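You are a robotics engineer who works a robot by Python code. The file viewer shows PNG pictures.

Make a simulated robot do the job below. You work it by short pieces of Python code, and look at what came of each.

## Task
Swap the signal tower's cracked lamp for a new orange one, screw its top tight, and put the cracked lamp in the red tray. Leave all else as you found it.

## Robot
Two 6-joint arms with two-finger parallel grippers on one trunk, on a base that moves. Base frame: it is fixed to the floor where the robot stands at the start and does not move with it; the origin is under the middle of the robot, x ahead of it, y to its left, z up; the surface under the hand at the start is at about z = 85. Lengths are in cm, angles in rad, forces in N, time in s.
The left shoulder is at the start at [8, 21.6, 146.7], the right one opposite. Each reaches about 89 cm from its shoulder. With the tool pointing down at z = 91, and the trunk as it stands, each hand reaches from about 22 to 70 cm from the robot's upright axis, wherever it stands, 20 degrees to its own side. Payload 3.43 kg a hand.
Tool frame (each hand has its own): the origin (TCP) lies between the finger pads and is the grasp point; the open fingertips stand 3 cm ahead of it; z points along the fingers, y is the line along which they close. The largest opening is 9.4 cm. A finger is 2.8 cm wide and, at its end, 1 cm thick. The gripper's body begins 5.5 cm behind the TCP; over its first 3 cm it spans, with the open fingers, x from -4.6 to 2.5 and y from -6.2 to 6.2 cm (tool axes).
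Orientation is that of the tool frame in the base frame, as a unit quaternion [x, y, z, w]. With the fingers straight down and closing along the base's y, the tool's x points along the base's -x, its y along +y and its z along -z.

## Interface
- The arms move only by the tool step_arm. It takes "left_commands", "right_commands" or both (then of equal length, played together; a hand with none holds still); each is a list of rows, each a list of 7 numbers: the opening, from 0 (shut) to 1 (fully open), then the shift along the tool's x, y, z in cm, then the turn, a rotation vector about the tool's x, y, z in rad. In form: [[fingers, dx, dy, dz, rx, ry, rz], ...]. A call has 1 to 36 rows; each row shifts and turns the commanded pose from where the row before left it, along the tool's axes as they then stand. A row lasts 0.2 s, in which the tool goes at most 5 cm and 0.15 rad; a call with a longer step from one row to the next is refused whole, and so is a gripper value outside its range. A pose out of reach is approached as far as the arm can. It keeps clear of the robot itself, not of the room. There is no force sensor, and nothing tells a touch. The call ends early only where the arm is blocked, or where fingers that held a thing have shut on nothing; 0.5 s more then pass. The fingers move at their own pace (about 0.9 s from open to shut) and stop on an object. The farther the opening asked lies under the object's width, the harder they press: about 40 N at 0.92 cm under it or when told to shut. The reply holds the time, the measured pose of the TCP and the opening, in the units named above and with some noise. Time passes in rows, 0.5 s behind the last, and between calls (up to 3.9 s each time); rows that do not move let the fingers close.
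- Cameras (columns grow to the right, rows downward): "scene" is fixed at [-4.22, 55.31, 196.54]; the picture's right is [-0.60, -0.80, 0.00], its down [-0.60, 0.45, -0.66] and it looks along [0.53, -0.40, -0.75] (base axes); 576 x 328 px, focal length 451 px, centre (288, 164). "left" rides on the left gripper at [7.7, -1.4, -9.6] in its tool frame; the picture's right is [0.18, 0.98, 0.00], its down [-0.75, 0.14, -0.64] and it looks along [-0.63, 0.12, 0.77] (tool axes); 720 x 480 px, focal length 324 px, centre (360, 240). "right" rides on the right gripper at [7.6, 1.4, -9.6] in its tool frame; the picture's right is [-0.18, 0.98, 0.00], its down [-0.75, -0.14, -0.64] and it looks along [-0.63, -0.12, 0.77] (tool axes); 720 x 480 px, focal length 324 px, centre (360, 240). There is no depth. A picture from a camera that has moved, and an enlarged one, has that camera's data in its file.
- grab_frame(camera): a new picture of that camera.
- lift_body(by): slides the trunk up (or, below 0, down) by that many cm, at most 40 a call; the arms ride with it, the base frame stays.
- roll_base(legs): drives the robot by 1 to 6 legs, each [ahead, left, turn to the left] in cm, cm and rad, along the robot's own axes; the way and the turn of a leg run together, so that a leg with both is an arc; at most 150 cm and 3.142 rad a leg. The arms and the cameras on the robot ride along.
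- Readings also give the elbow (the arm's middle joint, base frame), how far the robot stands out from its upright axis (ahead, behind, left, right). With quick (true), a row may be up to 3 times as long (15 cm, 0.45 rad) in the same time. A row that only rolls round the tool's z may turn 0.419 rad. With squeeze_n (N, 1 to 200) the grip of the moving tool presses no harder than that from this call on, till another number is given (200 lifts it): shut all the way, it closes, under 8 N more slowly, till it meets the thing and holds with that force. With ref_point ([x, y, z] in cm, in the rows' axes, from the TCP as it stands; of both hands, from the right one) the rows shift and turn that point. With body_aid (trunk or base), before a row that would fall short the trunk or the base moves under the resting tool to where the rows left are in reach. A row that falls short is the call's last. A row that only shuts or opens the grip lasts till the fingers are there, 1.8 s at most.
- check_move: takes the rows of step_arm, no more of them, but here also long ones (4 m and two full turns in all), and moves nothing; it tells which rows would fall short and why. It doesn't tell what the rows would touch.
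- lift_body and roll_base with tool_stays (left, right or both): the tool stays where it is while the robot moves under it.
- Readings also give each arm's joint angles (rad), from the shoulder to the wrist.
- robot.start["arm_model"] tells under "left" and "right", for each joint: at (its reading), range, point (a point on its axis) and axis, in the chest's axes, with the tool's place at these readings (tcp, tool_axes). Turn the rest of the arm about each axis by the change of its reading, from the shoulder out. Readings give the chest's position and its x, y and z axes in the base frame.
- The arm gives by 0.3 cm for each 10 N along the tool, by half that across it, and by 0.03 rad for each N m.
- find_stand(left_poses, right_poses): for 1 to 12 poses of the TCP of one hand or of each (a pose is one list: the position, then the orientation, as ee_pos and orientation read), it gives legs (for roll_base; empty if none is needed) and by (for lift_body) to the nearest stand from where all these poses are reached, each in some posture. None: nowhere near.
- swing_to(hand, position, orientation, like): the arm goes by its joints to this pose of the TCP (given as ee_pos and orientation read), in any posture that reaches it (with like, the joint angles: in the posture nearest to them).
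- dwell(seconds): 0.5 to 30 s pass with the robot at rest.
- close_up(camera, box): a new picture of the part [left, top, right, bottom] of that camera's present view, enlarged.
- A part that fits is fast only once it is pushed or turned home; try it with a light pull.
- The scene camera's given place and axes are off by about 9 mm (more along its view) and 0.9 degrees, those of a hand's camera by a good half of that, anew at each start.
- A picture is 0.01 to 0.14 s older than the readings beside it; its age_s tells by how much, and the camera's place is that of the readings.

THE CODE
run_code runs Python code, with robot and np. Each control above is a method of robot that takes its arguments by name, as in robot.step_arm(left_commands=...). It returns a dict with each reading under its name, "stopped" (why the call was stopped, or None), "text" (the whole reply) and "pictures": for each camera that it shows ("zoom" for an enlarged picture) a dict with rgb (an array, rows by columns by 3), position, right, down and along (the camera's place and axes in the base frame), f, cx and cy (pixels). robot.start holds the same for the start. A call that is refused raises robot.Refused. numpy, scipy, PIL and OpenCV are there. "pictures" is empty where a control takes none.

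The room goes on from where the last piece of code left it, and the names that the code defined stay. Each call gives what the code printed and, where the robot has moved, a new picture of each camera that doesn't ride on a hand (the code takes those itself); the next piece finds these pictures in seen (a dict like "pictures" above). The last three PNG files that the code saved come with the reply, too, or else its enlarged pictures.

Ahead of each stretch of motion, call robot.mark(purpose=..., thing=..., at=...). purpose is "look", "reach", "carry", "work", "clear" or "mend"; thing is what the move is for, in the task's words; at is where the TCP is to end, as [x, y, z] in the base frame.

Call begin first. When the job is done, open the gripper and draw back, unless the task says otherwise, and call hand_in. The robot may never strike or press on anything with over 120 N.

Request:
begin()

```text
The code runs in /workdir/runs/start0.
time: 0.0
left_ee_pos: [44.83, 10.73, 99.98]
left_orientation: [0.001, 1.0, 0.0, 0.001]
left_width: 9.41
left_joint angles: [-0.286, 0.115, 0.0, 1.871, 0.0, -1.986, 0.286]
left_elbow: [15.22, 19.28, 111.29]
right_ee_pos: [48.35, -22.23, 100.0]
right_orientation: [0.0, 1.0, 0.001, 0.0]
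right_width: 9.42
right_joint angles: [0.017, 0.166, 0.0, 1.806, 0.0, -1.972, -0.017]
right_elbow: [17.63, -21.53, 111.81]
trunk travel left (down, up): [-79.8, 4.2]
robot x, y, heading: [-0.42, -0.18, 0.003]
stands out: [52.9, 33.2, 30.4, 30.5]
chest position: [0.09, 0.02, 146.66]
chest axes: [[1.0, 0.0, -0.0002], [0.0, 1.0, 0.0], [0.0002, 0.0, 1.0]]
at 0 s; pictures: scene
```

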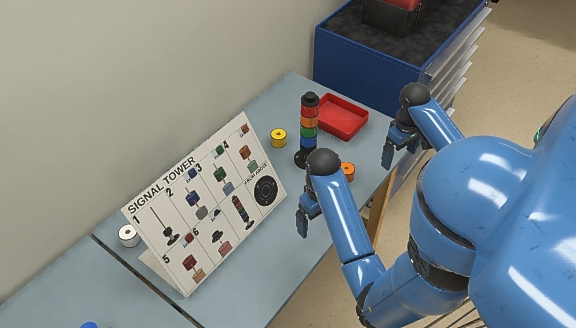

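```python
from PIL import Image
def sv(p,name,scale=1):
    im=Image.fromarray(p['rgb'].astype('uint8'))
    if scale!=1: im=im.resize((int(im.width*scale),int(im.height*scale)),Image.LANCZOS)
    im.save(name)
r=robot.close_up(camera='scene',box=[110,100,300,310]); print(r['text']); sv(r['pictures']['zoom'],'a.png')
r=robot.close_up(camera='scene',box=[255,80,385,195]); sv(r['pictures']['zoom'],'b.png')
print({k:v for k,v in r['pictures']['zoom'].items() if k!='rgb'}, r['pictures']['zoom']['rgb'].shape)
print(robot.start.keys()); print(robot.start['arm_model'])
```

```text
1.56 times; it has an f, cx and cy of its own
{'position': array([ -4.22,  55.31, 196.54]), 'right': array([-0.6048, -0.7964,  0.    ]), 'down': array([-0.5964,  0.453 , -0.6627]), 'along': array([ 0.5277, -0.4008, -0.7489]), 'f': 1285.2, 'cx': 196.7, 'cy': 239.6, 'age_s': 0.104} (328, 576, 3)
dict_keys(['stopped', 'text', 'time', 'left_ee_pos', 'left_orientation', 'left_width', 'left_joint angles', 'left_elbow', 'right_ee_pos', 'right_orientation', 'right_width', 'right_joint angles', 'right_elbow', 'trunk travel left (down, up)', 'robot x, y, heading', 'stands out', 'chest position', 'chest axes', 'pictures', 'arm_model'])
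{'left': {'at': [-0.28623, 0.11449, 0.0, 1.87152, 0.0, -1.98584, 0.28623], 'range': [[-1.8675, 1.8675], [-1.15192, 2.16421], [0.0, 0.0], [0.03491, 2.56563], [-2.86234, 2.86234], [-2.00713, 2.00713], [-3.00197, 3.00197]], 'point': [[7.97, 21.57, 10.21], [7.97, 21.57, 0.02], [9.16, 21.22, -10.78], [15.47, 19.36, -35.56], [25.83, 16.31, -34.85], [44.78, 10.73, -26.13], [44.78, 10.73, -33.13]], 'axis': [[-0.0002, 0.0, 1.0], [-0.2824, -0.9593, 0.0], [0.0, 0.0, 0.0], [-0.2824, -0.9593, 0.0], [-0.8777, 0.2584, -0.4035], [-0.2824, -0.9593, -0.0001], [-0.0002, 0.0, 1.0]], 'slides': [False, False, False, False, False, False, False], 'tcp': [44.78, 10.73, -46.63], 'tool_axes': [[-1.0, 0.0, -0.0002], [0.0, 1.0, 0.0], [0.0002, 0.0, -1.0]]}, 'right': {'at': [0.0171, 0.16528, 0.0, 1.80624, 0.0, -1.97135, -0.0171], 'range': [[-1.8675, 1.8675], [-1.15192, 2.16421], [0.0, 0.0], [0.03491, 2.56563], [-2.86234, 2.86234], [-2.00713, 2.00713], [-3.00197, 3.00197]], 'point': [[7.97, -21.56, 10.21], [7.97, -21.56, 0.02], [9.76, -21.59, -10.7], [17.59, -21.72, -35.12], [28.39, -21.91, -34.56], [48.27, -22.25, -26.13], [48.27, -22.25, -33.13]], 'axis': [[0.0002, 0.0, -1.0], [-0.0171, -0.9999, 0.0], [0.0, 0.0, 0.0], [-0.0171, -0.9999, 0.0], [0.9206, -0.0157, 0.3902], [-0.0171, -0.9999, 0.0001], [0.0003, -0.0001, -1.0]], 'slides': [False, False, False, False, False, False, False], 'tcp': [48.27, -22.25, -46.63], 'tool_axes': [[-1.0, 0.0, -0.0003], [0.0, 1.0, -0.0001], [0.0003, -0.0001, -1.0]]}}
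at 0 s; pictures: a.png, b.png
```

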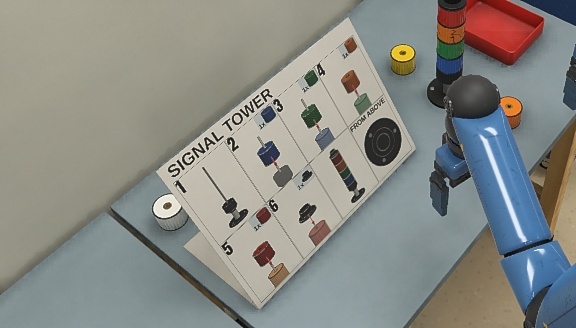

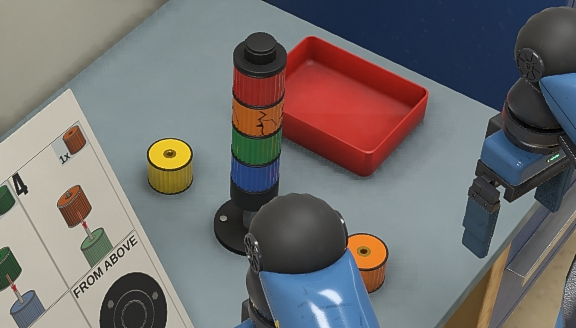

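```python
import cv2
def zoom(cam,box,name=None):
    r=robot.close_up(camera=cam,box=box); p=r['pictures']['zoom']
    if name: sv(p,name)
    return p
def mosaic(ps,name,cols=2):
    ims=[p['rgb'] if isinstance(p,dict) else p for p in ps]
    h=max(i.shape[0] for i in ims); w=max(i.shape[1] for i in ims)
    rows=(len(ims)+cols-1)//cols
    M=np.zeros((rows*h,cols*w,3),'uint8')
    for k,i in enumerate(ims):
        M[(k//cols)*h:(k//cols)*h+i.shape[0],(k%cols)*w:(k%cols)*w+i.shape[1]]=i
    Image.fromarray(M).save(name)
mosaic([zoom('scene',b) for b in ([120,185,216,255],[175,140,271,210],[160,230,256,300],[205,165,301,235])],'a.png')
L0=robot.grab_frame(camera='left')['pictures']['left']; sv(L0,'b.png')
R0=robot.grab_frame(camera='right')['pictures']['right']; sv(R0,'c.png')
for p in (L0,R0,robot.start['pictures']['scene']): print({k:v for k,v in p.items() if k!='rgb'})
```

```text
{'position': array([ 37.16,   9.27, 109.68]), 'right': array([-1.843e-01,  9.829e-01,  1.000e-04]), 'down': array([0.754 , 0.1413, 0.6414]), 'along': array([ 0.6304,  0.1183, -0.7672]), 'f': 324.3, 'cx': 360.0, 'cy': 240.0, 'age_s': 0.022}
{'position': array([ 40.69, -20.96, 109.62]), 'right': array([ 1.825e-01,  9.832e-01, -7.000e-04]), 'down': array([ 0.7543, -0.1395,  0.6415]), 'along': array([ 0.6306, -0.1175, -0.7671]), 'f': 324.3, 'cx': 360.0, 'cy': 240.0, 'age_s': 0.019}
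{'position': array([ -4.22,  55.31, 196.54]), 'right': array([-0.6048, -0.7964,  0.    ]), 'down': array([-0.5964,  0.453 , -0.6627]), 'along': array([ 0.5277, -0.4008, -0.7489]), 'f': 450.6, 'cx': 288.0, 'cy': 164.0, 'age_s': 0.104}
at 0 s; pictures: a.png, b.png, c.png
```

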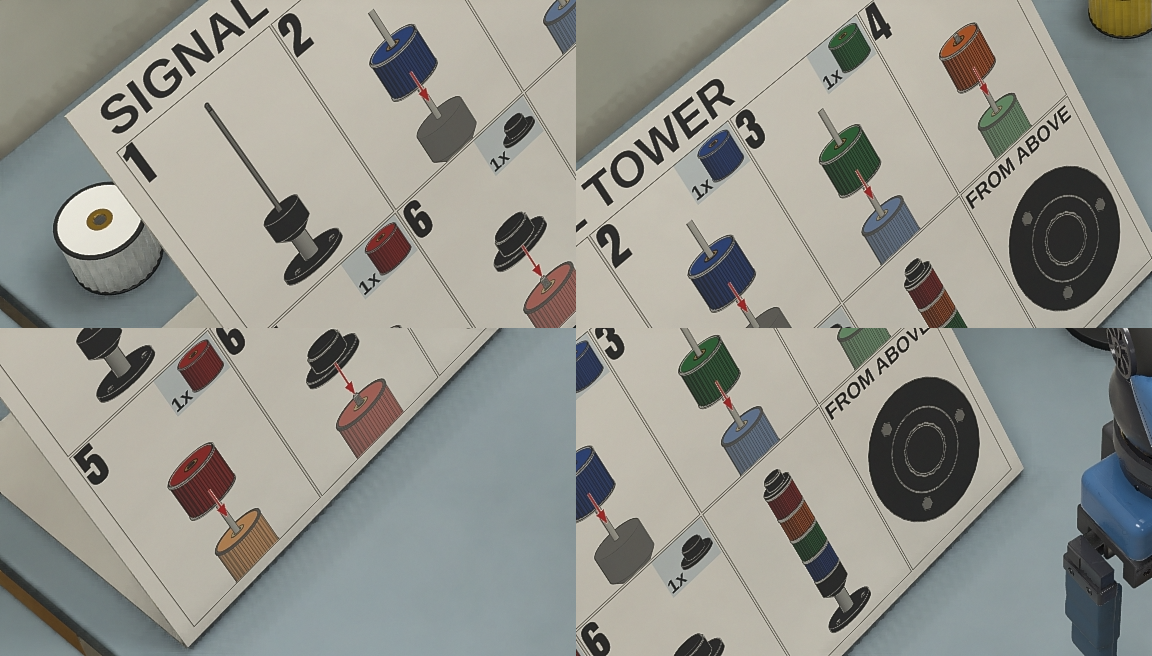

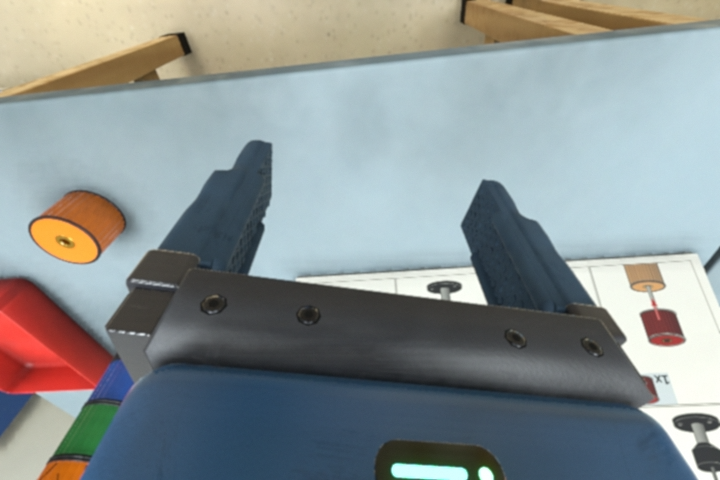

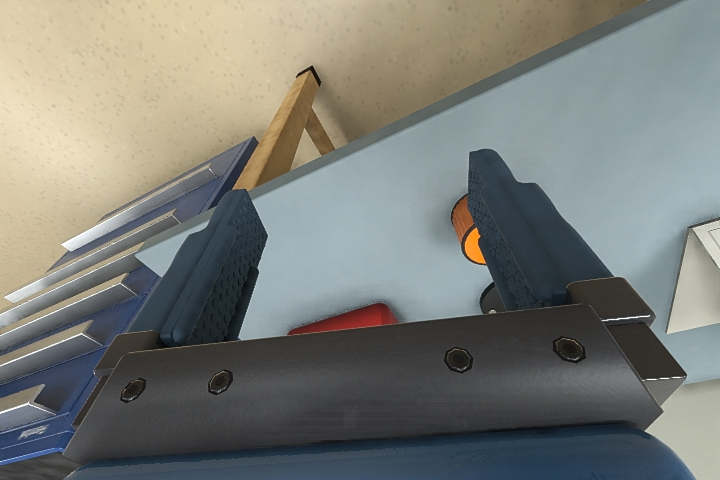

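```python
def ray(p,u,v):
    d=p['along']+p['right']*(u-p['cx'])/p['f']+p['down']*(v-p['cy'])/p['f']
    return np.array(p['position'],float),d/np.linalg.norm(d)
def onz(p,u,v,z):
    o,d=ray(p,u,v); return o+d*(z-o[2])/d[2]
def proj(p,X):
    X=np.asarray(X,float)-p['position']; z=X@p['along']
    return np.stack([p['cx']+p['f']*(X@p['right'])/z,p['cy']+p['f']*(X@p['down'])/z],-1)
def tri(*rs):
    A=np.zeros((3,3));b=np.zeros(3)
    for o,d in rs:
        M=np.eye(3)-np.outer(d,d);A+=M;b+=M@o
    X=np.linalg.solve(A,b)
    return X,[round(float(np.linalg.norm(np.cross(X-o,d))),2) for o,d in rs]
np.set_printoptions(precision=3,suppress=True)
S1=zoom('scene',[262,85,358,140]); S2=zoom('scene',[266,128,362,183])
sv(S1,'a.png',2); sv(S2,'b.png',2)
L1=zoom('left',[0,170,150,270]); sv(L1,'c.png')
for p in (S1,S2,L1): print(p['f'],p['cx'],p['cy'],p['rgb'].shape)
```

```text
2687.1 156.8 471.1 (328, 576, 3)
2687.1 132.9 214.7 (328, 576, 3)
1556.5 1728.0 336.0 (480, 720, 3)
at 0 s; pictures: a.png, b.png, c.png
```

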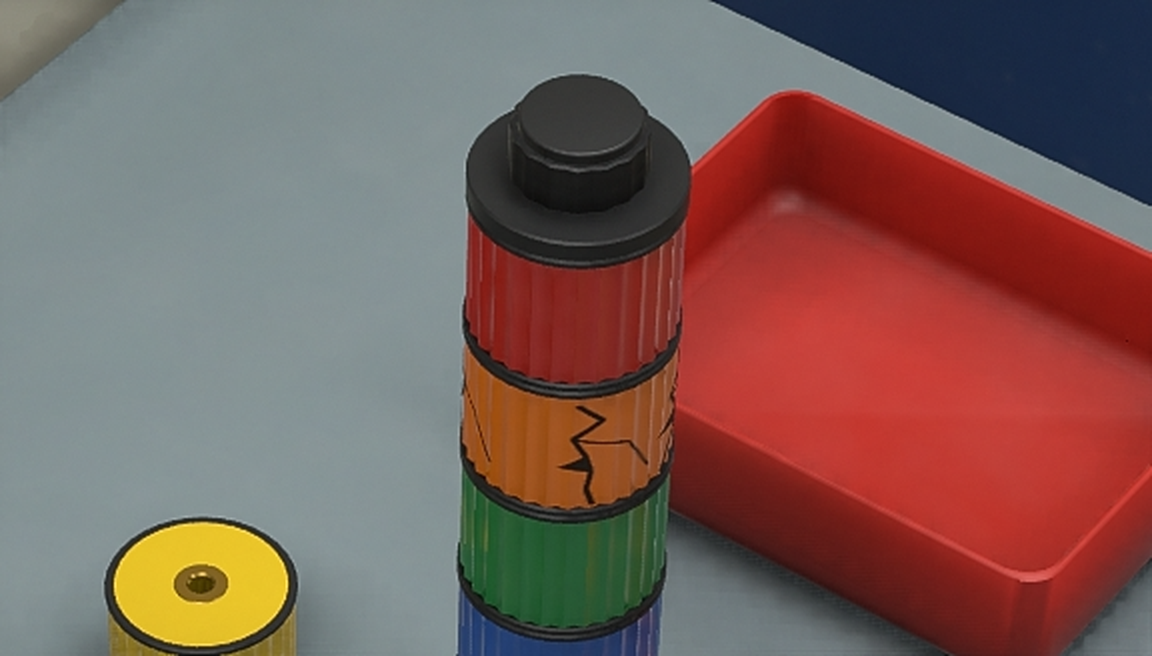

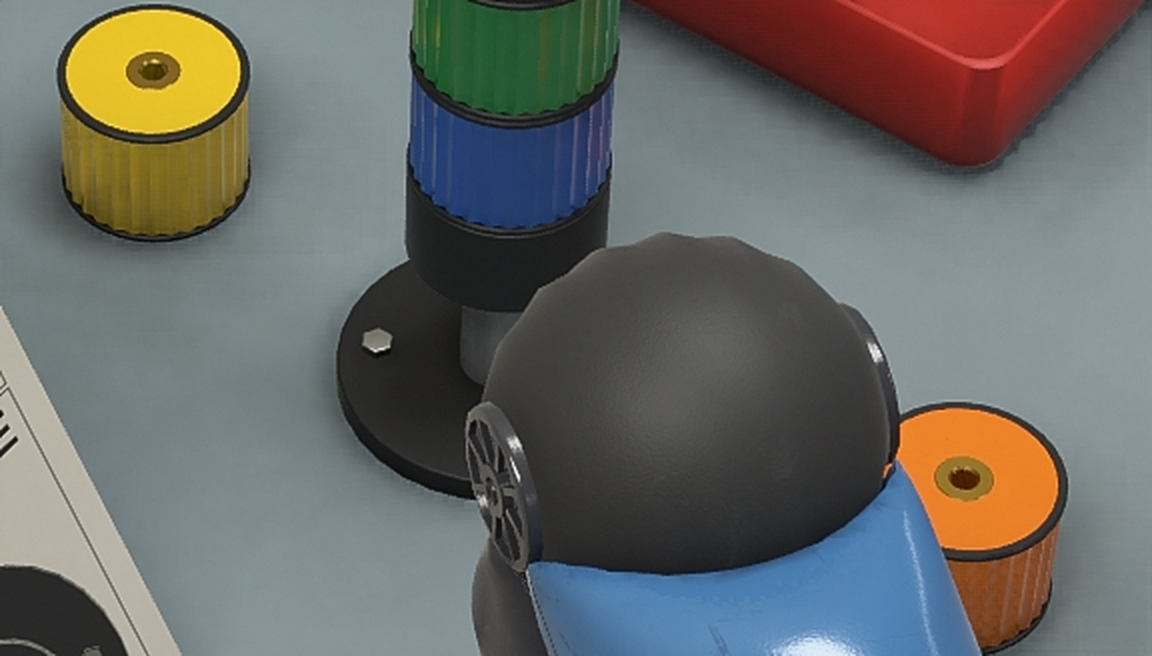

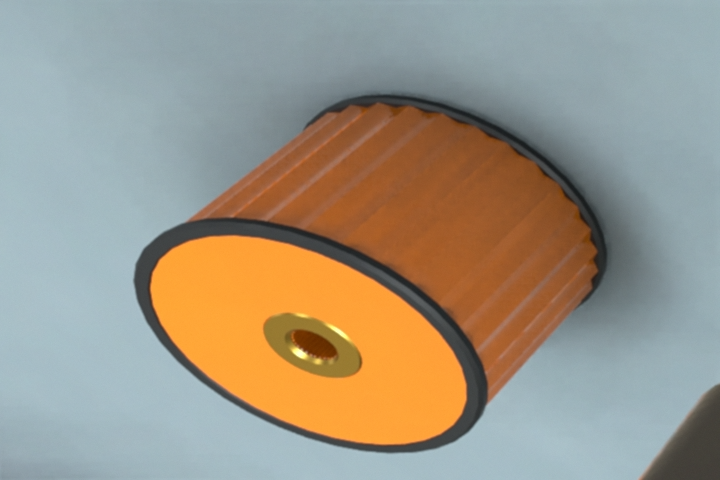

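```python
X,e=tri(ray(S2,482,239),ray(L1,313,345)); print('orange top',X,e)
for z in (88.5,89,89.5): print(z,onz(S2,482,239,z),onz(L1,313,345,z))
# yellow
print('yellow',onz(S2,76.5,35,89), 'width', (251-57)/2/S2['f']*((onz(S2,76.5,35,89)-S2['position'])@S2['along']))
# yellow height: front rim top (76.5,69) bottom (78,120)
b=onz(S2,78,120.5,85);print(b)
for h in (3.8,4,4.2,4.4): print(h,proj(S2,b+[0,0,h]))
# tower
B=onz(S2,250,178,86);print('base',B)
for z in range(86,120,2): print(z,proj(S1,[B[0],B[1],z])*2,proj(S2,[B[0],B[1],z])*2,proj(L0,[B[0],B[1],z]))
S0=robot.start['pictures']['scene']
for n,uv,z in (('tray1',(790,92),89),('tray2',(1040,582),89)): print(n,onz(S1,uv[0]/2,uv[1]/2,z))
for uv in ((330,91),(369,108),(348,133),(310,114)): print(onz(S0,*uv,89))
for uv in ((290,70),(393,117),(240,328),(385,175),(190,298),(287,196)): print(uv,onz(S0,*uv,85))
L2=zoom('left',[0,330,225,480]); sv(L2,'a.png')
R2=zoom('right',[400,180,610,320]); sv(R2,'b.png')
```

```text
orange top [ 61.831 -16.764  85.55 ] [1.63, 1.63]
88.5 [ 59.287 -16.274  88.5  ] [ 59.414 -12.211  88.5  ]
89 [ 58.993 -15.943  89.   ] [ 58.889 -11.704  89.   ]
89.5 [ 58.699 -15.611  89.5  ] [ 58.363 -11.197  89.5  ]
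yellow [84.348 -7.936 89.   ] width 5.509445921002293
[82.004 -6.236 85.   ]
3.8 [77.087 73.895]
4 [77.032 71.392]
4.2 [76.976 68.884]
4.4 [76.92  66.371]
base [ 71.902 -10.683  86.   ]
86 [548.06  868.848] [500.26  356.048] [136.248 310.418]
88 [550.434 819.946] [502.634 307.146] [126.759 324.905]
90 [552.857 770.044] [505.057 257.244] [116.429 340.676]
92 [555.33 719.11] [507.53 206.31] [105.142 357.909]
94 [557.855 667.112] [510.055 154.312] [ 92.757 376.816]
96 [560.433 614.016] [512.633 101.216] [ 79.107 397.656]
98 [563.066 559.788] [515.266  46.988] [ 63.988 420.739]
100 [565.755 504.391] [517.955  -8.409] [ 47.148 446.449]
102 [568.504 447.786] [520.704 -65.014] [ 28.276 475.262]
104 [571.312 389.933] [ 523.512 -122.867] [  6.98  507.774]
106 [574.184 330.791] [ 526.384 -182.009] [-17.237 544.747]
108 [577.12  270.316] [ 529.32  -242.484] [-45.023 587.167]
110 [580.123 208.463] [ 532.323 -304.337] [-77.227 636.334]
112 [583.196 145.184] [ 535.396 -367.616] [-114.996  693.996]
114 [586.34   80.429] [ 538.54  -432.371] [-159.907  762.564]
116 [589.558  14.146] [ 541.758 -498.654] [-214.199  845.453]
118 [592.853 -53.72 ] [ 545.053 -566.52 ] [-281.154  947.673]
tray1 [ 90.693 -35.366  89.   ]
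tray2 [ 69.957 -26.939  89.   ]
[ 90.984 -36.621  89.   ]
[ 75.337 -41.536  89.   ]
[ 70.428 -26.955  89.   ]
[ 85.643 -22.706  89.   ]
(290, 70) [114.403 -35.806  85.   ]
(393, 117) [ 69.449 -48.658  85.   ]
(240, 328) [38.033 38.289 85.   ]
(385, 175) [ 51.609 -26.504  85.   ]
(190, 298) [52.598 44.359 85.   ]
(287, 196) [63.981  3.901 85.   ]
at 0 s; pictures: a.png, b.png
```

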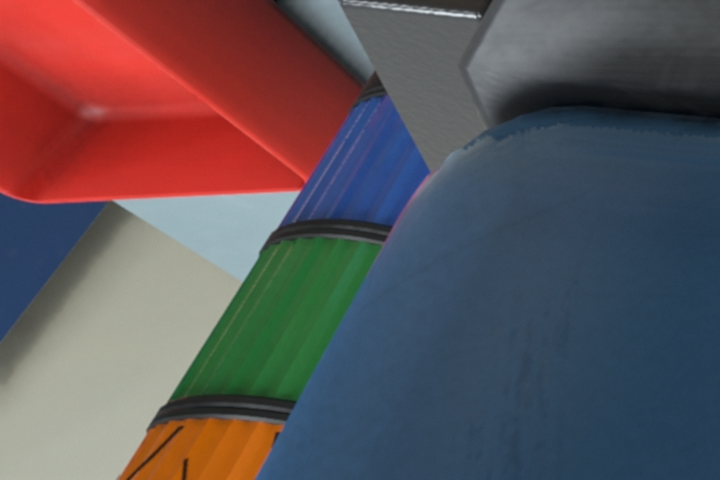

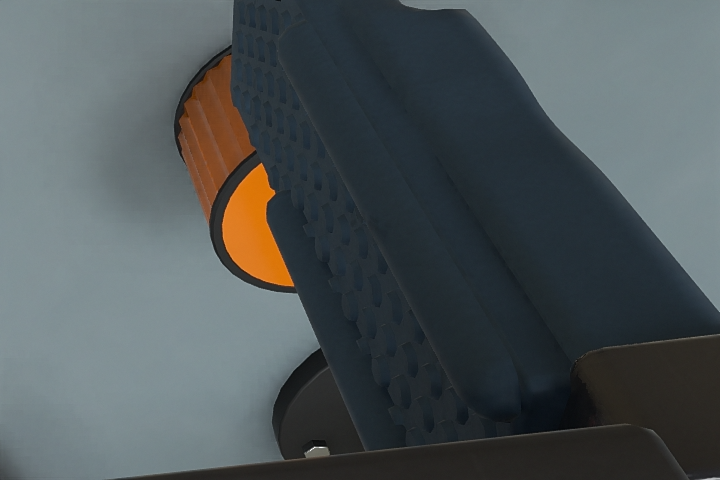

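```python
for uv in ((0,102),(360,64),(720,25)): print('edgeL',onz(L0,*uv,85))
for uv in ((135,258),(400,135),(680,3),(160,277)): print('edgeR',onz(R0,*uv,85))
print('legs',onz(L0,183,43,0),onz(L0,465,10,0),onz(R0,308,72,0))
print('card',onz(L0,297,278,85),onz(L0,698,254,85),onz(R0,689,227,85),onz(R0,667,333,85))
La=zoom('left',[170,130,320,230]); Lb=zoom('left',[430,170,580,270])
Ra=zoom('right',[160,180,310,280]); Rb=zoom('right',[430,140,580,240])
mosaic([La,Lb,Ra,Rb],'a.png')
Sa=zoom('scene',[262,190,358,245]); Sb=zoom('scene',[350,120,446,175]); Sc=zoom('scene',[310,85,406,140]); Sd=zoom('scene',[230,160,326,215])
mosaic([Sa,Sb,Sc,Sd],'b.png')
```

```text
edgeL [ 49.358 -15.236  85.   ]
edgeL [42.055 10.191 85.   ]
edgeL [35.627 32.365 85.   ]
edgeR [ 59.074 -48.152  85.   ]
edgeR [ 51.016 -19.724  85.   ]
edgeR [45.855 -1.954 85.   ]
edgeR [ 62.137 -47.223  85.   ]
legs [ 63.039 -38.512   0.   ] [40.389 39.455  0.   ] [ 61.688 -41.191   0.   ]
card [64.068  7.27  85.   ] [52.877 47.616 85.   ] [65.061  6.515 85.   ] [83.692 11.649 85.   ]
at 0 s; pictures: a.png, b.png
```

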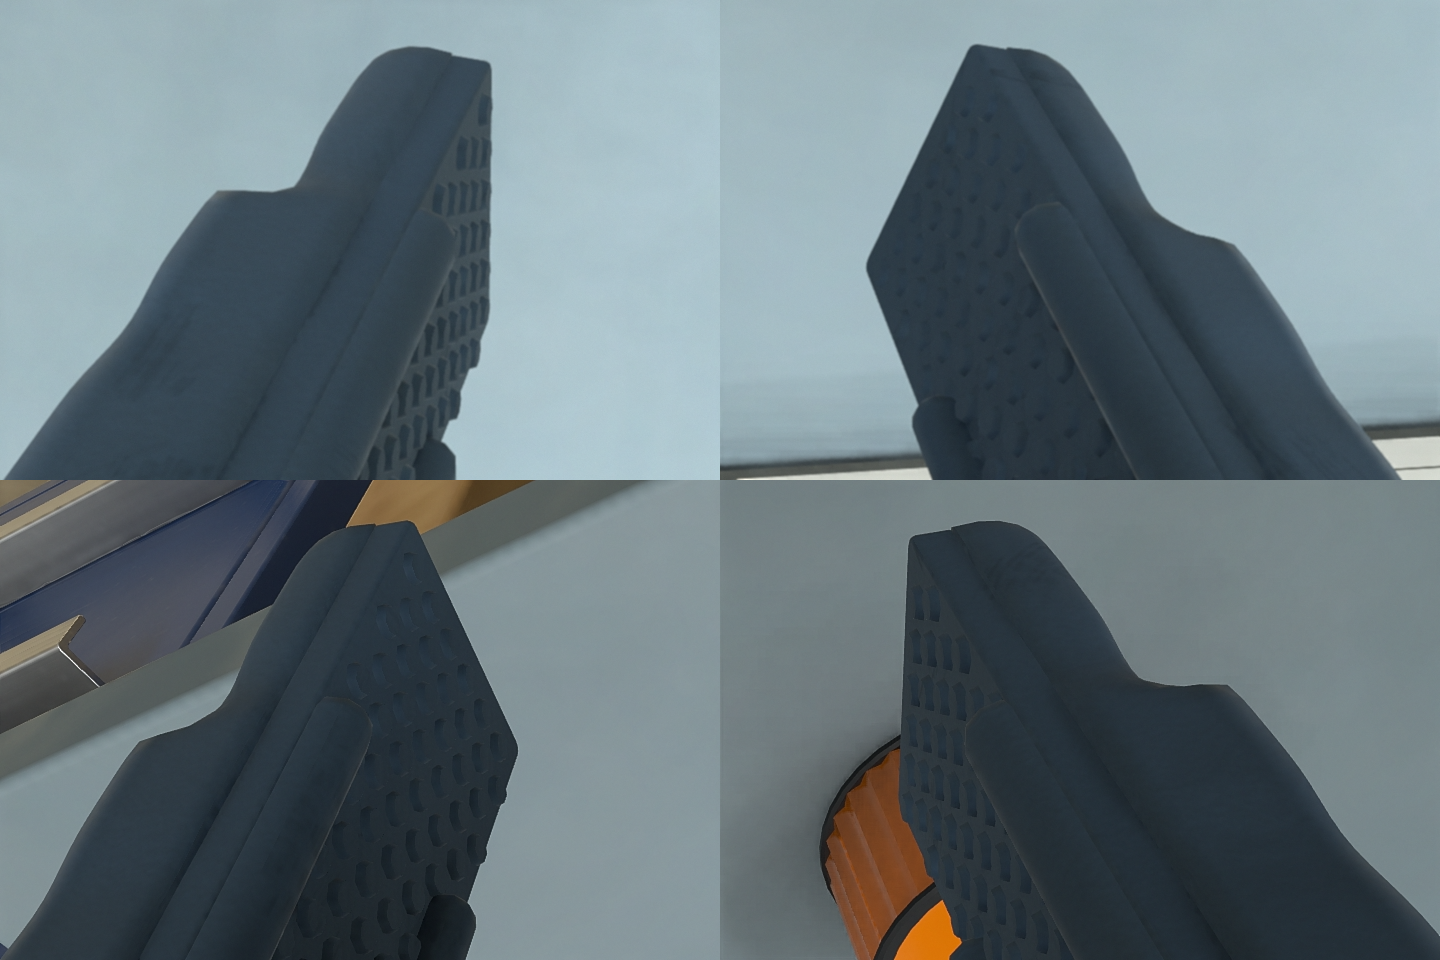

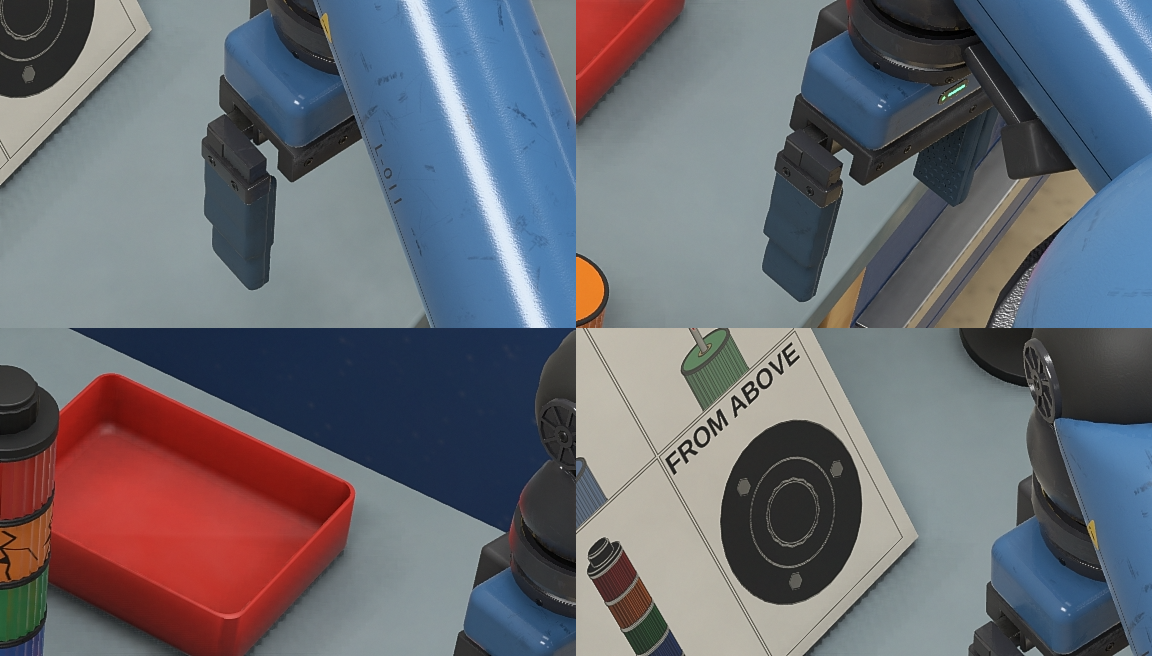

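```python
Lc=zoom('left',[185,255,335,355]); Ld=zoom('left',[480,290,630,390])
Rc=zoom('right',[105,330,255,430]); Rd=zoom('right',[440,290,590,390])
mosaic([Lc,Ld,Rc,Rd],'a.png')
Le=zoom('left',[570,220,720,320]); Re=zoom('right',[570,200,720,300]); Lf=zoom('left',[0,265,210,405]); Rf=zoom('right',[270,270,420,370])
mosaic([Le,Re,Lf,Rf],'b.png')
Se=zoom('scene',[150,260,246,315]); sv(Se,'c.png')
```

```text
at 0 s; pictures: a.png, b.png, c.png
```

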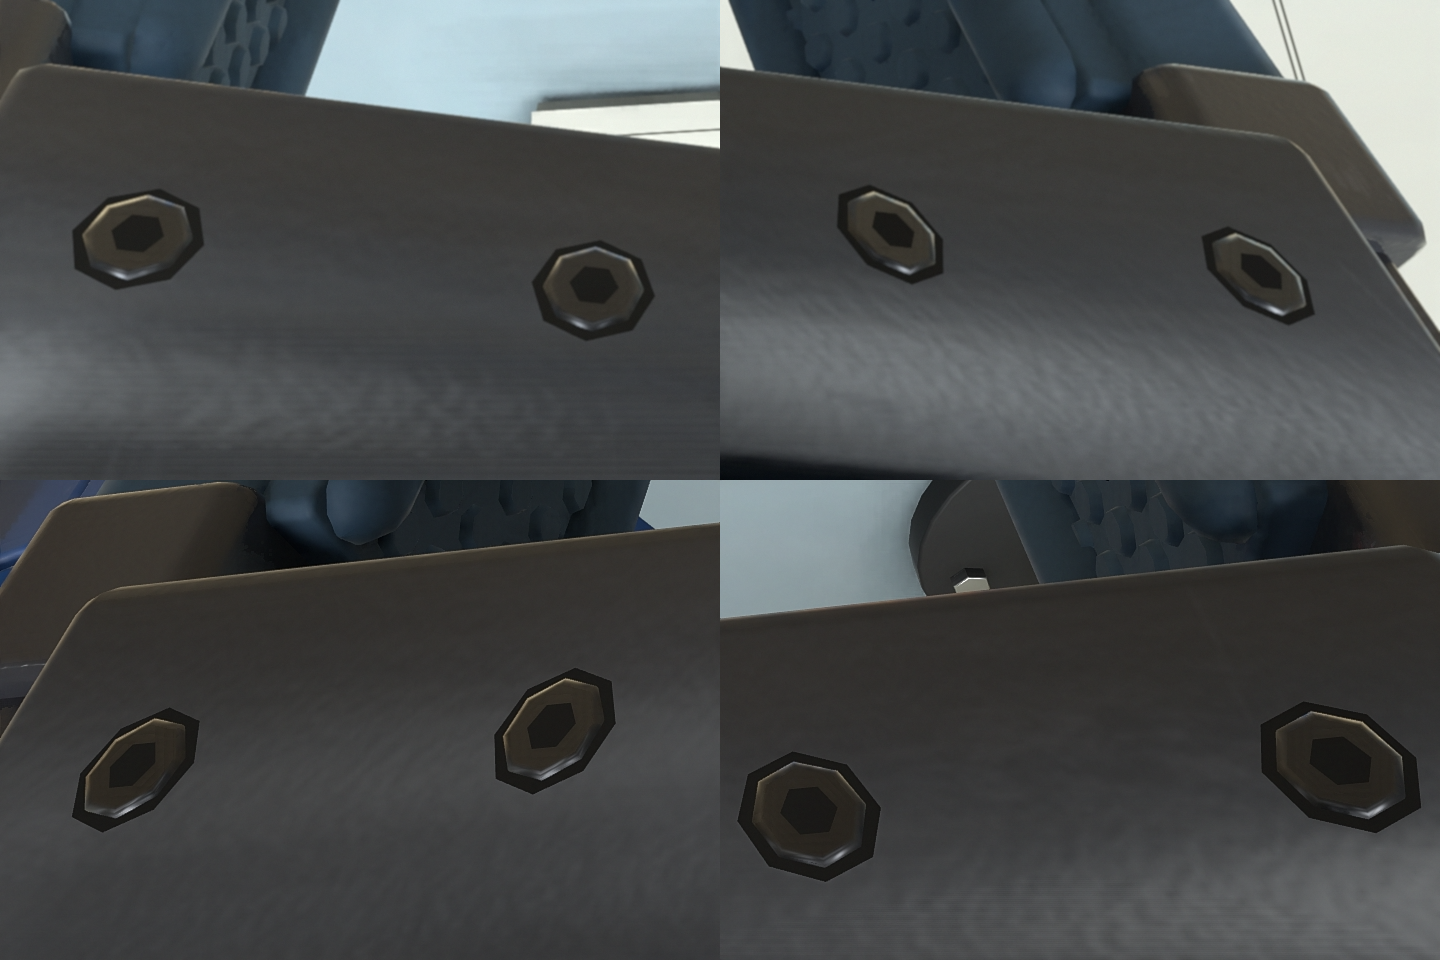

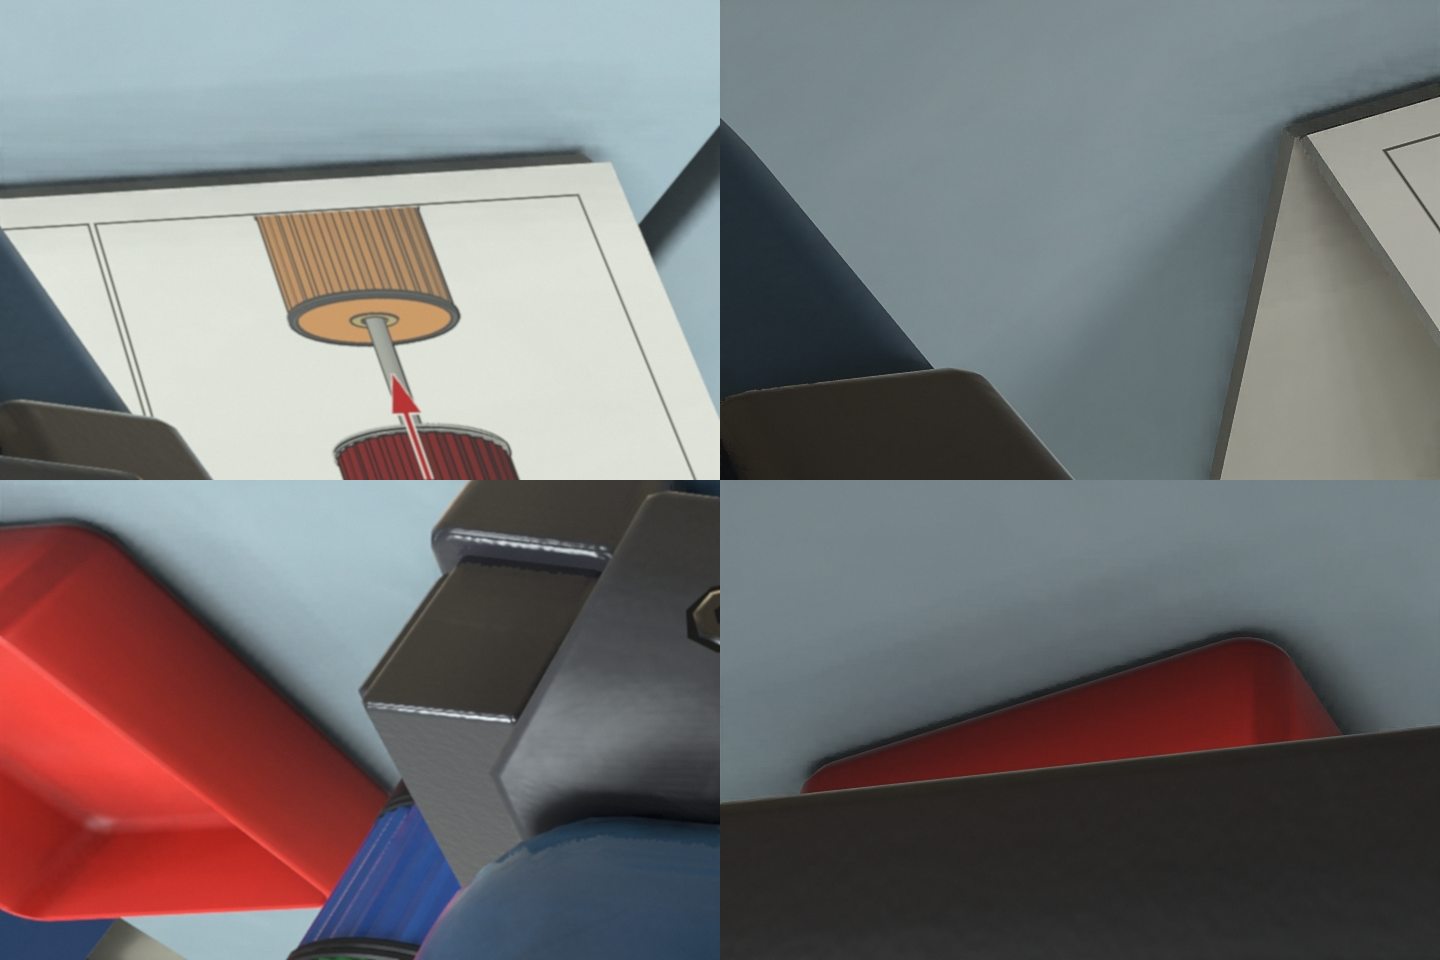

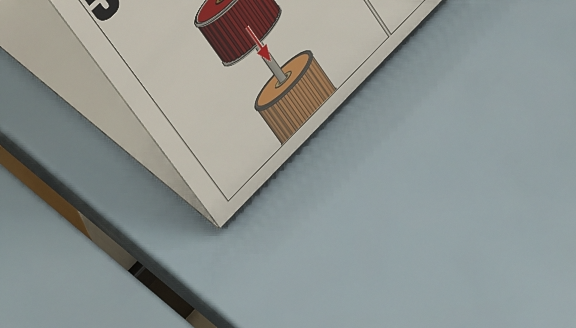

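```python
r=robot.grab_frame(camera='left'); print(r['text'], r.keys())
for p in (L0,L1,La,Lb,Lc,Ld,R0,Ra,Rb,Rc,Rd): print(p['position'],p['right'],p['along'])
from scipy.spatial.transform import Rotation as Rot
from scipy.optimize import least_squares
def camR(p):
    M=np.stack([p['right'],p['down'],p['along']],1); u,s,vt=np.linalg.svd(M); return u@vt
def corr(p,c):
    R=camR(p); R2=R@Rot.from_rotvec(c[3:6]).as_matrix()
    q=dict(p); q['position']=np.array(p['position'])+R@c[:3]; q['right'],q['down'],q['along']=R2.T
    return q
st=robot.start
def pose(r,h): return np.array(r[h+'_ee_pos'],float),Rot.from_quat(r[h+'_orientation']).as_matrix()
for h,p in (('left',L0),('right',R0)):
    P,R=pose(st,h); print(R.T@(p['position']-P), R.T@camR(p))
```

```text
taken dict_keys(['stopped', 'text', 'taken', 'pictures'])
[ 37.16   9.27 109.68] [-0.184  0.983  0.   ] [ 0.63   0.118 -0.767]
[ 37.16   9.27 109.68] [-0.184  0.983  0.   ] [ 0.63   0.118 -0.767]
[ 37.16   9.27 109.68] [-0.184  0.983  0.   ] [ 0.63   0.118 -0.767]
[ 37.16   9.27 109.68] [-0.184  0.983  0.   ] [ 0.63   0.118 -0.767]
[ 37.16   9.27 109.68] [-0.184  0.983  0.   ] [ 0.63   0.118 -0.767]
[ 37.16   9.27 109.68] [-0.184  0.983  0.   ] [ 0.63   0.118 -0.767]
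[ 40.69 -20.96 109.62] [ 0.182  0.983 -0.001] [ 0.631 -0.117 -0.767]
[ 40.69 -20.96 109.62] [ 0.182  0.983 -0.001] [ 0.631 -0.117 -0.767]
[ 40.69 -20.96 109.62] [ 0.182  0.983 -0.001] [ 0.631 -0.117 -0.767]
[ 40.69 -20.96 109.62] [ 0.182  0.983 -0.001] [ 0.631 -0.117 -0.767]
[ 40.69 -20.96 109.62] [ 0.182  0.983 -0.001] [ 0.631 -0.117 -0.767]
[ 7.648 -1.475 -9.715] [[ 0.186 -0.755 -0.629]
 [ 0.983  0.143  0.12 ]
 [-0.    -0.64   0.768]]
[ 7.66   1.289 -9.617] [[-0.182 -0.754 -0.631]
 [ 0.983 -0.138 -0.119]
 [ 0.003 -0.642  0.767]]
at 0 s; pictures: none, as the robot has not moved
```

```python
def nomcam(h):
    s=1 if h=='left' else -1
    az=np.arctan2(0.1834,0.983); el=np.arctan2(0.6415,0.7671)
    right=np.array([s*np.sin(az),np.cos(az),0]); rad=np.array([-np.cos(az),s*np.sin(az),0])
    along=rad*np.sin(el)+np.array([0,0,np.cos(el)]); down=np.cross(along,right)
    return dict(position=np.array([7.65,-s*1.42,-9.62]),right=right,down=down,along=along)
def intool(p,h):
    q=dict(p); q.update(nomcam(h)); return q
def pxs(p): return p['f']/324.3
# gripper-fixed observations: (hand,pic,kind,sx,sy,uv)
G=[('left',La,'tip',1,-1,(490,62)),('left',La,'tip',-1,-1,(489,325)),('left',Lb,'tip',1,1,(251,45)),('left',Lb,'tip',-1,1,(146,267)),
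('right',Ra,'tip',1,-1,(413,42)),('right',Ra,'tip',-1,-1,(518,270)),('right',Rb,'tip',1,1,(190,56)),('right',Rb,'tip',-1,1,(179,325)),
('left',Lc,'s2',1,-1,(138,234)),('left',Lc,'s1',1,-1,(594,285)),('left',Ld,'s1',1,1,(173,230)),('left',Ld,'s2',1,1,(541,271)),
('right',Rc,'s2',1,-1,(132,285)),('right',Rc,'s1',1,-1,(552,246)),('right',Rd,'s1',1,1,(89,330)),('right',Rd,'s2',1,1,(620,281))]
W=[('otop','scene',S2,(482,239),1),('otop','left',L1,(313,345),1),
('c1','scene',Sd,(342,210),1),('c1','left',Lc,(531,112),1),('c1','right',Re,(587,135),1),
('c1i','scene',Sd,(327,206),1),('c1i','right',Re,(664,151),1),
('c2','scene',Se,(222,226),1),('c2','left',Le,(611,163),1),('c2i','scene',Se,(228,201),1),('c2i','left',Le,(579,195),1),
('arrow','scene',Se,(271,61),1),('arrow','left',Le,(393,374),1),
('trayb','scene',S2,(484,83),3),('trayb','left',Lf,(62,47),3),('trayb','right',Rf,(550,162),3),
('trayf','scene',S1,(396,47),3),('trayf','left',Lf,(25,436),3)]
def build(x,names):
    C={'scene':x[0:6],'left':x[6:12],'right':x[12:18]}; g=x[18:25]
    Pt={n:x[25+3*i:28+3*i] for i,n in enumerate(names)}
    return C,g,Pt
def gres(C,g):
    res=[]
    for h in C:
        s=(0.7,0.012) if h=='scene' else (0.35,0.007)
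        res+=list(C[h][:3]/s[0])+list(C[h][3:]/s[1])
    res+=[(g[0]-1.3)/0.2,(g[1]-3)/0.07,(g[6]-4.7)/0.04]
    for h,p,k,sx,sy,uv in G:
        X={'tip':[sx*g[0],sy*g[6],g[1]],'s1':[g[2],sy*g[3],g[5]],'s2':[g[2],sy*g[4],g[5]]}[k]
        e=proj(corr(intool(p,h),C[h]),X)-uv
        sig=np.array([2.5,8 if (k=='tip' and sx<0) else 2.5]) if k=='tip' else 1.0
        res+=list(e/sig)
    return res
def f0(x,names):
    C,g,Pt=build(x,names); res=gres(C,g)
    for n,h,p,uv,s in W:
        res+=list((proj(corr(p,C[h]),Pt[n])-uv)/(s*(1.5 if h=='scene' else 0.8*pxs(p))))
    for h,p,uv,X in (('left',Sa,(232,272),[0,5.6,2.9]),('right',Sb,(207,285),[0,5.6,2.9]),('right',Sb,(358,190),[0,-4.7,3])):
        P,R=pose(st,h); res+=list((proj(corr(p,C['scene']),P+R@X)-uv)/5)
    return np.array(res)
names=sorted({w[0] for w in W})
x0=np.r_[np.zeros(18),[1.3,3,1.6,2.2,4.2,-6.3,4.7],np.concatenate([onz(*[(w[2],*w[3],86) for w in W if w[0]==n][1]) for n in names])]
sol=least_squares(f0,x0,args=(names,),x_scale='jac'); C,g,Pt=build(sol.x,names)
sd=np.sqrt(np.diag(np.linalg.inv(sol.jac.T@sol.jac)))
print(C,g,Pt,sol.cost*2,len(sol.fun)-len(x0)); print(sd[:28]); print(np.round(sol.fun,1))
```

```text
{'scene': array([-0.378, -0.034,  0.806, -0.008, -0.014, -0.004]), 'left': array([-0.655,  0.268, -0.351, -0.001, -0.003,  0.001]), 'right': array([-0.032, -0.291,  0.421, -0.001,  0.006, -0.004])} [ 1.341  2.986  2.42   2.119  3.862 -6.251  4.697] {'arrow': array([56.816, 41.89 , 88.938]), 'c1': array([64.52 ,  6.361, 85.189]), 'c1i': array([64.602,  7.21 , 85.912]), 'c2': array([53.175, 46.979, 85.299]), 'c2i': array([53.765, 46.263, 85.833]), 'otop': array([ 59.643, -13.136,  88.816]), 'trayb': array([ 69.917, -23.334,  85.677]), 'trayf': array([ 90.493, -31.388,  89.225])} 25.57638354568819 46
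[0.564 0.56  0.515 0.004 0.004 0.003 0.03  0.078 0.115 0.004 0.002 0.001
 0.022 0.076 0.11  0.004 0.002 0.001 0.021 0.067 0.059 0.023 0.042 0.093
 0.034 0.152 0.195 0.191]
[-0.5 -0.   1.2 -0.7 -1.2 -0.3 -1.9  0.8 -1.  -0.1 -0.4  0.2 -0.1 -0.8
  1.2 -0.2  0.9 -0.6  0.2 -0.2 -0.1  0.2  0.7 -0.5 -0.6  0.3 -0.2 -0.4
 -0.1 -0.5 -0.7  0.2 -0.1 -0.1  0.3  0.1 -0.3 -0.1 -0.2  0.1  0.3  0.
 -0.3 -0.   0.2  0.6  0.2 -0.5 -0.1 -0.2  0.4  0.2 -0.5 -0.5  0.  -0.3
 -0.2 -0.1 -0.7  0.2 -0.4  0.1 -0.3  0.3  0.9 -0.   0.9 -0.  -0.   0.
 -0.1 -0.  -0.   0.  -0.   0.   0.1 -0.   0.1  1.7 -0.   1.1  0.7  0.
  0.2 -0.1  0.  -0.1 -0.   0.3 -1.  -0.4 -0.1 -0.8  0.3]
at 0 s; pictures: none, as the robot has not moved
```

```python
def circ(c,r,n=90):
    t=np.linspace(0,2*np.pi,n); return np.array(c)+np.stack([r*np.cos(t),r*np.sin(t),0*t],1)
def cdist(p,c,r,uv):
    pts=proj(p,circ(c,r,361)); uv=np.atleast_2d(np.array(uv,float)); out=[]
    ce=pts.mean(0)
    for q in uv:
        i=np.argmin(((pts[:-1]+pts[1:])/2-q).__pow__(2).sum(1)); t=pts[i+1]-pts[i]; n=np.array([t[1],-t[0]])/np.linalg.norm(t)
        if n@(pts[i]-ce)<0:n=-n
        out.append(n@(q-pts[i]))
    return out
def over(p,h,cs,pts=(),scale=1):
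    q=corr(p,C[h]); im=cv2.resize(p['rgb'].astype('uint8'),None,fx=scale,fy=scale,interpolation=cv2.INTER_CUBIC)
    for c in cs:
        X=circ(*c) if isinstance(c,tuple) else c
        uv=proj(q,X)*scale-0.5
        for a in uv: 
            if abs(a).max()<1e4: cv2.circle(im,(int(round(a[0])),int(round(a[1]))),1,(0,255,255),-1)
    for X in pts:
        a=proj(q,X)*scale-0.5; cv2.drawMarker(im,(int(round(a[0])),int(round(a[1]))),(255,0,255),cv2.MARKER_CROSS,10,1)
    return im
cS1,cS2,cL2,cR2,cL1=corr(S1,C['scene']),corr(S2,C['scene']),corr(L2,C['left']),corr(R2,C['right']),corr(L1,C['left'])
def ft(x):
    tx,ty,zb,H,r,zk,rk,zc,rc,rb,ox,oy,zt=x; res=[]
    h=lambda a:np.array(a)/2
    res+=cdist(cS2,[tx,ty,zb],r,h([(510,234),(440,213),(580,212)]))
    res+=cdist(cS1,[tx,ty,zb+H],r,h([(560,636),(490,614),(635,613)]))
    res+=cdist(cS1,[tx,ty,zb+2*H],r,h([(566,517),(495,497),(640,493)]))
    res+=cdist(cS1,[tx,ty,zb+3*H],r,h([(572,393),(500,373),(645,371)]))
    res+=list(np.array(cdist(cL2,[tx,ty,zb+H],r,[(275,238),(320,228),(380,232)]))/3)
    res+=list(np.array(cdist(cL2,[tx,ty,zb+2*H],r,[(165,411),(220,405),(285,410)]))/3)
    res+=cdist(cS1,[tx,ty,zk],rk,h([(581,73),(517,114),(645,114),(581,155)]))
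    res+=cdist(cS1,[tx,ty,zc],rc,h([(467,178),(691,178),(579,252)]))
    res+=cdist(cS2,[tx,ty,zt+0.8],rb,h([(338,360),(400,459),(460,476),(390,270)]))
    res+=list(np.array(cdist(cR2,[tx,ty,zt+0.8],rb,[(280,435),(300,388)]))/4)
    res+=list(np.array(cdist(cL1,[ox,oy,zt+H],r,[(135,278),(400,452),(250,415),(165,345)]))/2)
    res+=list(np.array(cdist(cL1,[ox,oy,zt],r,[(390,95),(500,128),(606,255),(570,185)]))/2)
    res+=cdist(cS2,[ox,oy,zt+H],r,h([(1067,485),(962,402),(975,558)]))
    res+=list(np.array(cdist(cR2,[ox,oy,zt+H],r,[(225,267),(285,293)]))/2)
    res+=list(np.array(cdist(cR2,[ox,oy,zt],r,[(174,125),(200,71)]))/2)
    res+=list((proj(cL1,[ox,oy,zt+H])-(313,345))/2)
    return np.array(res)
s=least_squares(ft,[72,-7,94,4.2,2.7,113,1.6,111,2.8,4.5,59.6,-13.1,85]); print(s.x,np.round(s.fun,1))
tx,ty,zb,H,rl,zk,rk,zc,rc,rb,ox,oy,zt=s.x
cs=[([tx,ty,zb+i*H],rl) for i in range(5)]+[([tx,ty,zk],rk),([tx,ty,zc],rc),([tx,ty,zt+.8],rb),([ox,oy,zt+H],rl),([ox,oy,zt],rl)]
mosaic([over(S1,'scene',cs,scale=1.25),over(S2,'scene',cs,scale=1.25),over(L2,'left',cs),over(R2,'right',cs)],'a.png')
cS0=corr(S0,C['scene']); cSc=corr(Sc,C['scene'])
print('yellow',onz(cS2,76.5,35,zt+H))
for uv in ((112,47),(353,163),(228,290)): print('tray',onz(cSc,*uv,89.2))
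for z in (105,108,111): print('cardtop',onz(cS0,244,111,z),onz(cS0,121,210,z))
```

```text
[ 72.511  -8.041  93.275   4.205   2.654 112.465   1.513 110.501   2.696
   4.532  59.647 -13.114  84.652] [-0.1  0.2 -1.1  0.8  0.6 -0.4  0.2  0.4 -1.6 -0.  -0.3 -1.4 -1.2  0.
  1.2 -0.1  0.4  1.  -0.3 -0.8  1.2 -0.2 -1.2  1.1  0.2  0.   1.9 -1.
 -0.3 -1.1 -0.3 -0.  -0.   1.2 -0.6  0.1 -0.3  0.7 -1.2  1.6 -0.2  1.4
  0.4  0.3  0.1 -0.7 -0.6  0.4]
yellow [84.582 -4.952 88.857]
tray [ 90.42  -31.545  89.2  ]
tray [ 73.948 -36.083  89.2  ]
tray [ 70.479 -23.313  89.2  ]
cardtop [ 85.307   6.758 105.   ] [ 73.194  50.634 105.   ]
cardtop [ 82.376   8.358 108.   ] [ 70.663  50.787 108.   ]
cardtop [ 79.446   9.958 111.   ] [ 68.132  50.94  111.   ]
at 0 s; pictures: a.png
```

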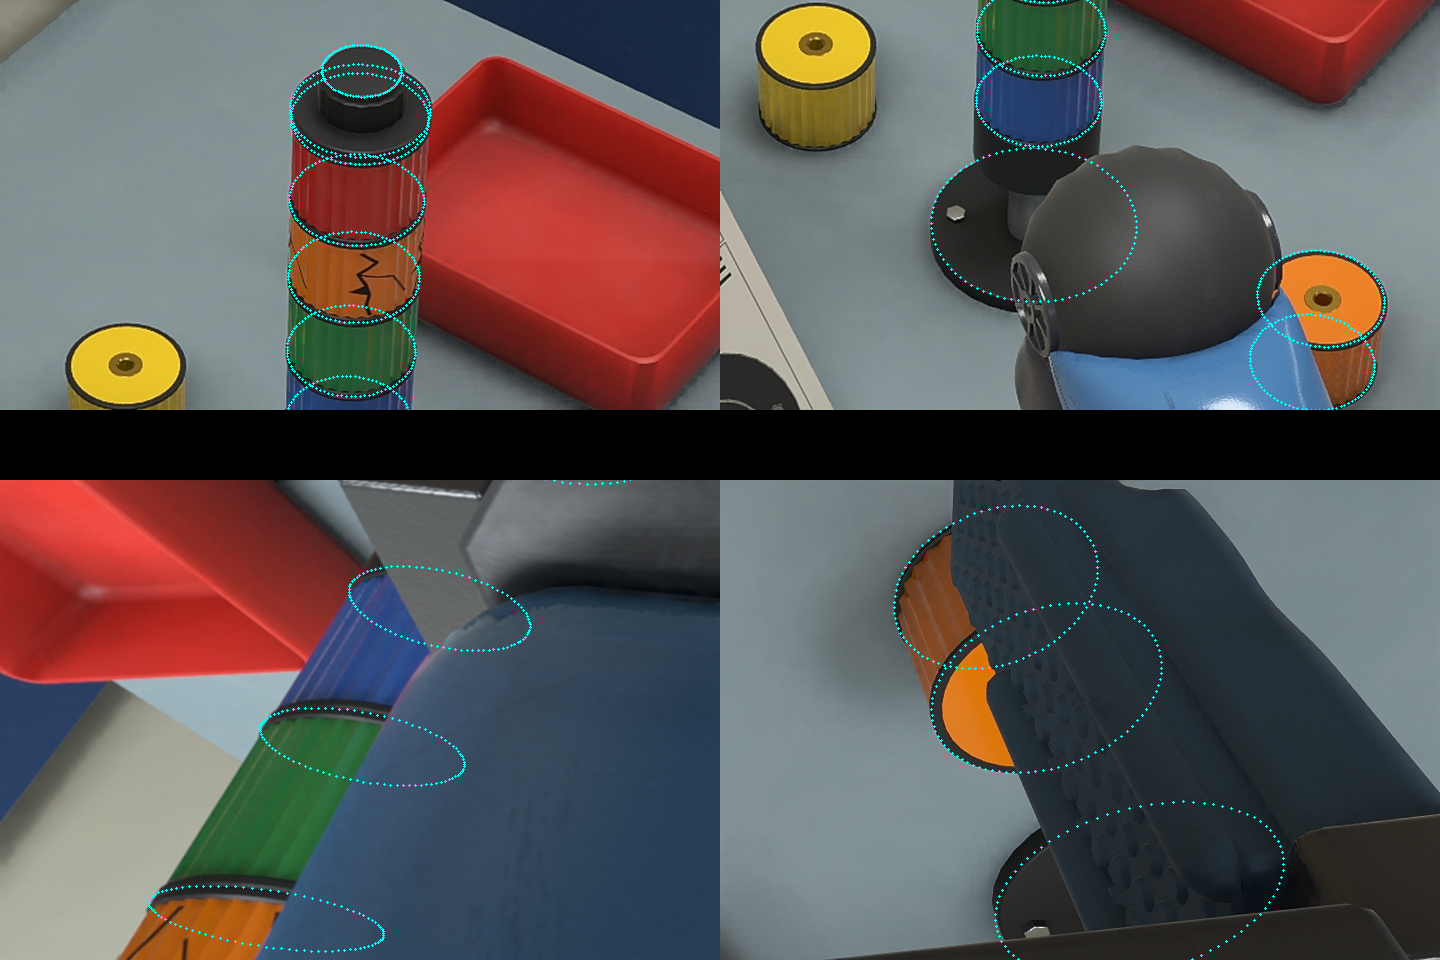

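```python
from scipy.spatial.transform import Slerp
from scipy.interpolate import CubicSpline, PchipInterpolator
RD=np.diag([-1.,1,-1])
def ori(yaw,tilt=0,roll=0):
    # yaw about base z; tilt: fingers lean ahead; roll: extra turn to the left seen from above
    return Rot.from_euler('z',yaw).as_matrix()@Rot.from_euler('y',-tilt).as_matrix()@Rot.from_euler('z',roll).as_matrix()@RD
AM=robot.start['arm_model']
def fk(h,q,r):
    m=AM[h]; P=np.array(m['tcp'],float); R=np.array(m['tool_axes'],float).T; pts=[]
    for i in range(6,-1,-1):
        a=np.array(m['axis'][i],float)
        if not a.any(): continue
        T=Rot.from_rotvec(a/np.linalg.norm(a)*(q[i]-m['at'][i])).as_matrix(); c=np.array(m['point'][i])
        P=c+T@(P-c); R=T@R
    A=np.array(r['chest axes']).T
    return np.array(r['chest position'])+A@P,A@R
def ik(h,P,R,q0,r):
    def f(q):
        p,Rr=fk(h,q,r); return np.r_[p-P,30*Rot.from_matrix(Rr@R.T).as_rotvec(),q[2]]
    s=least_squares(f,q0); return s.x,np.sqrt(2*s.cost)
robot.mark(purpose='reach',thing="signal tower's top",at=[72.5,-8.0,113.9])
last=robot.roll_base(legs=[[9,0,0]]); print(last['text']); print(last['pictures'].keys())
for h in ('left','right'): print(fk(h,last[h+'_joint angles'],last)[0])
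L3=robot.grab_frame(camera='left')['pictures']['left']; R3=robot.grab_frame(camera='right')['pictures']['right']
print(L3['position'],R3['position']); mosaic([L3,R3],'a.png'); st3=last
```

```text
time: 1.3
left_ee_pos: [53.95, 10.67, 99.94]
left_orientation: [-0.001, 1.0, 0.0, -0.002]
left_width: 9.41
left_joint angles: [-0.286, 0.115, 0.0, 1.871, 0.0, -1.986, 0.286]
left_elbow: [24.34, 19.53, 110.69]
right_ee_pos: [57.5, -22.17, 99.89]
right_orientation: [-0.001, 1.0, 0.0, -0.001]
right_width: 9.42
right_joint angles: [0.017, 0.166, 0.0, 1.806, 0.0, -1.972, -0.017]
right_elbow: [26.55, -21.47, 111.35]
trunk travel left (down, up): [-79.8, 4.2]
robot x, y, heading: [9.11, -0.0, -0.001]
stands out: [53.2, 37.8, 30.4, 30.5]
chest position: [9.22, 0.03, 146.6]
chest axes: [[1.0, 0.0013, -0.003], [-0.0013, 1.0, 0.0], [0.003, 0.0, 1.0]]
dict_keys([])
[53.863 10.823 99.839]
[ 57.397 -22.153  99.847]
[ 46.37   9.39 109.38] [ 49.88 -20.92 109.61]
at 1 s; pictures: scene, a.png
```

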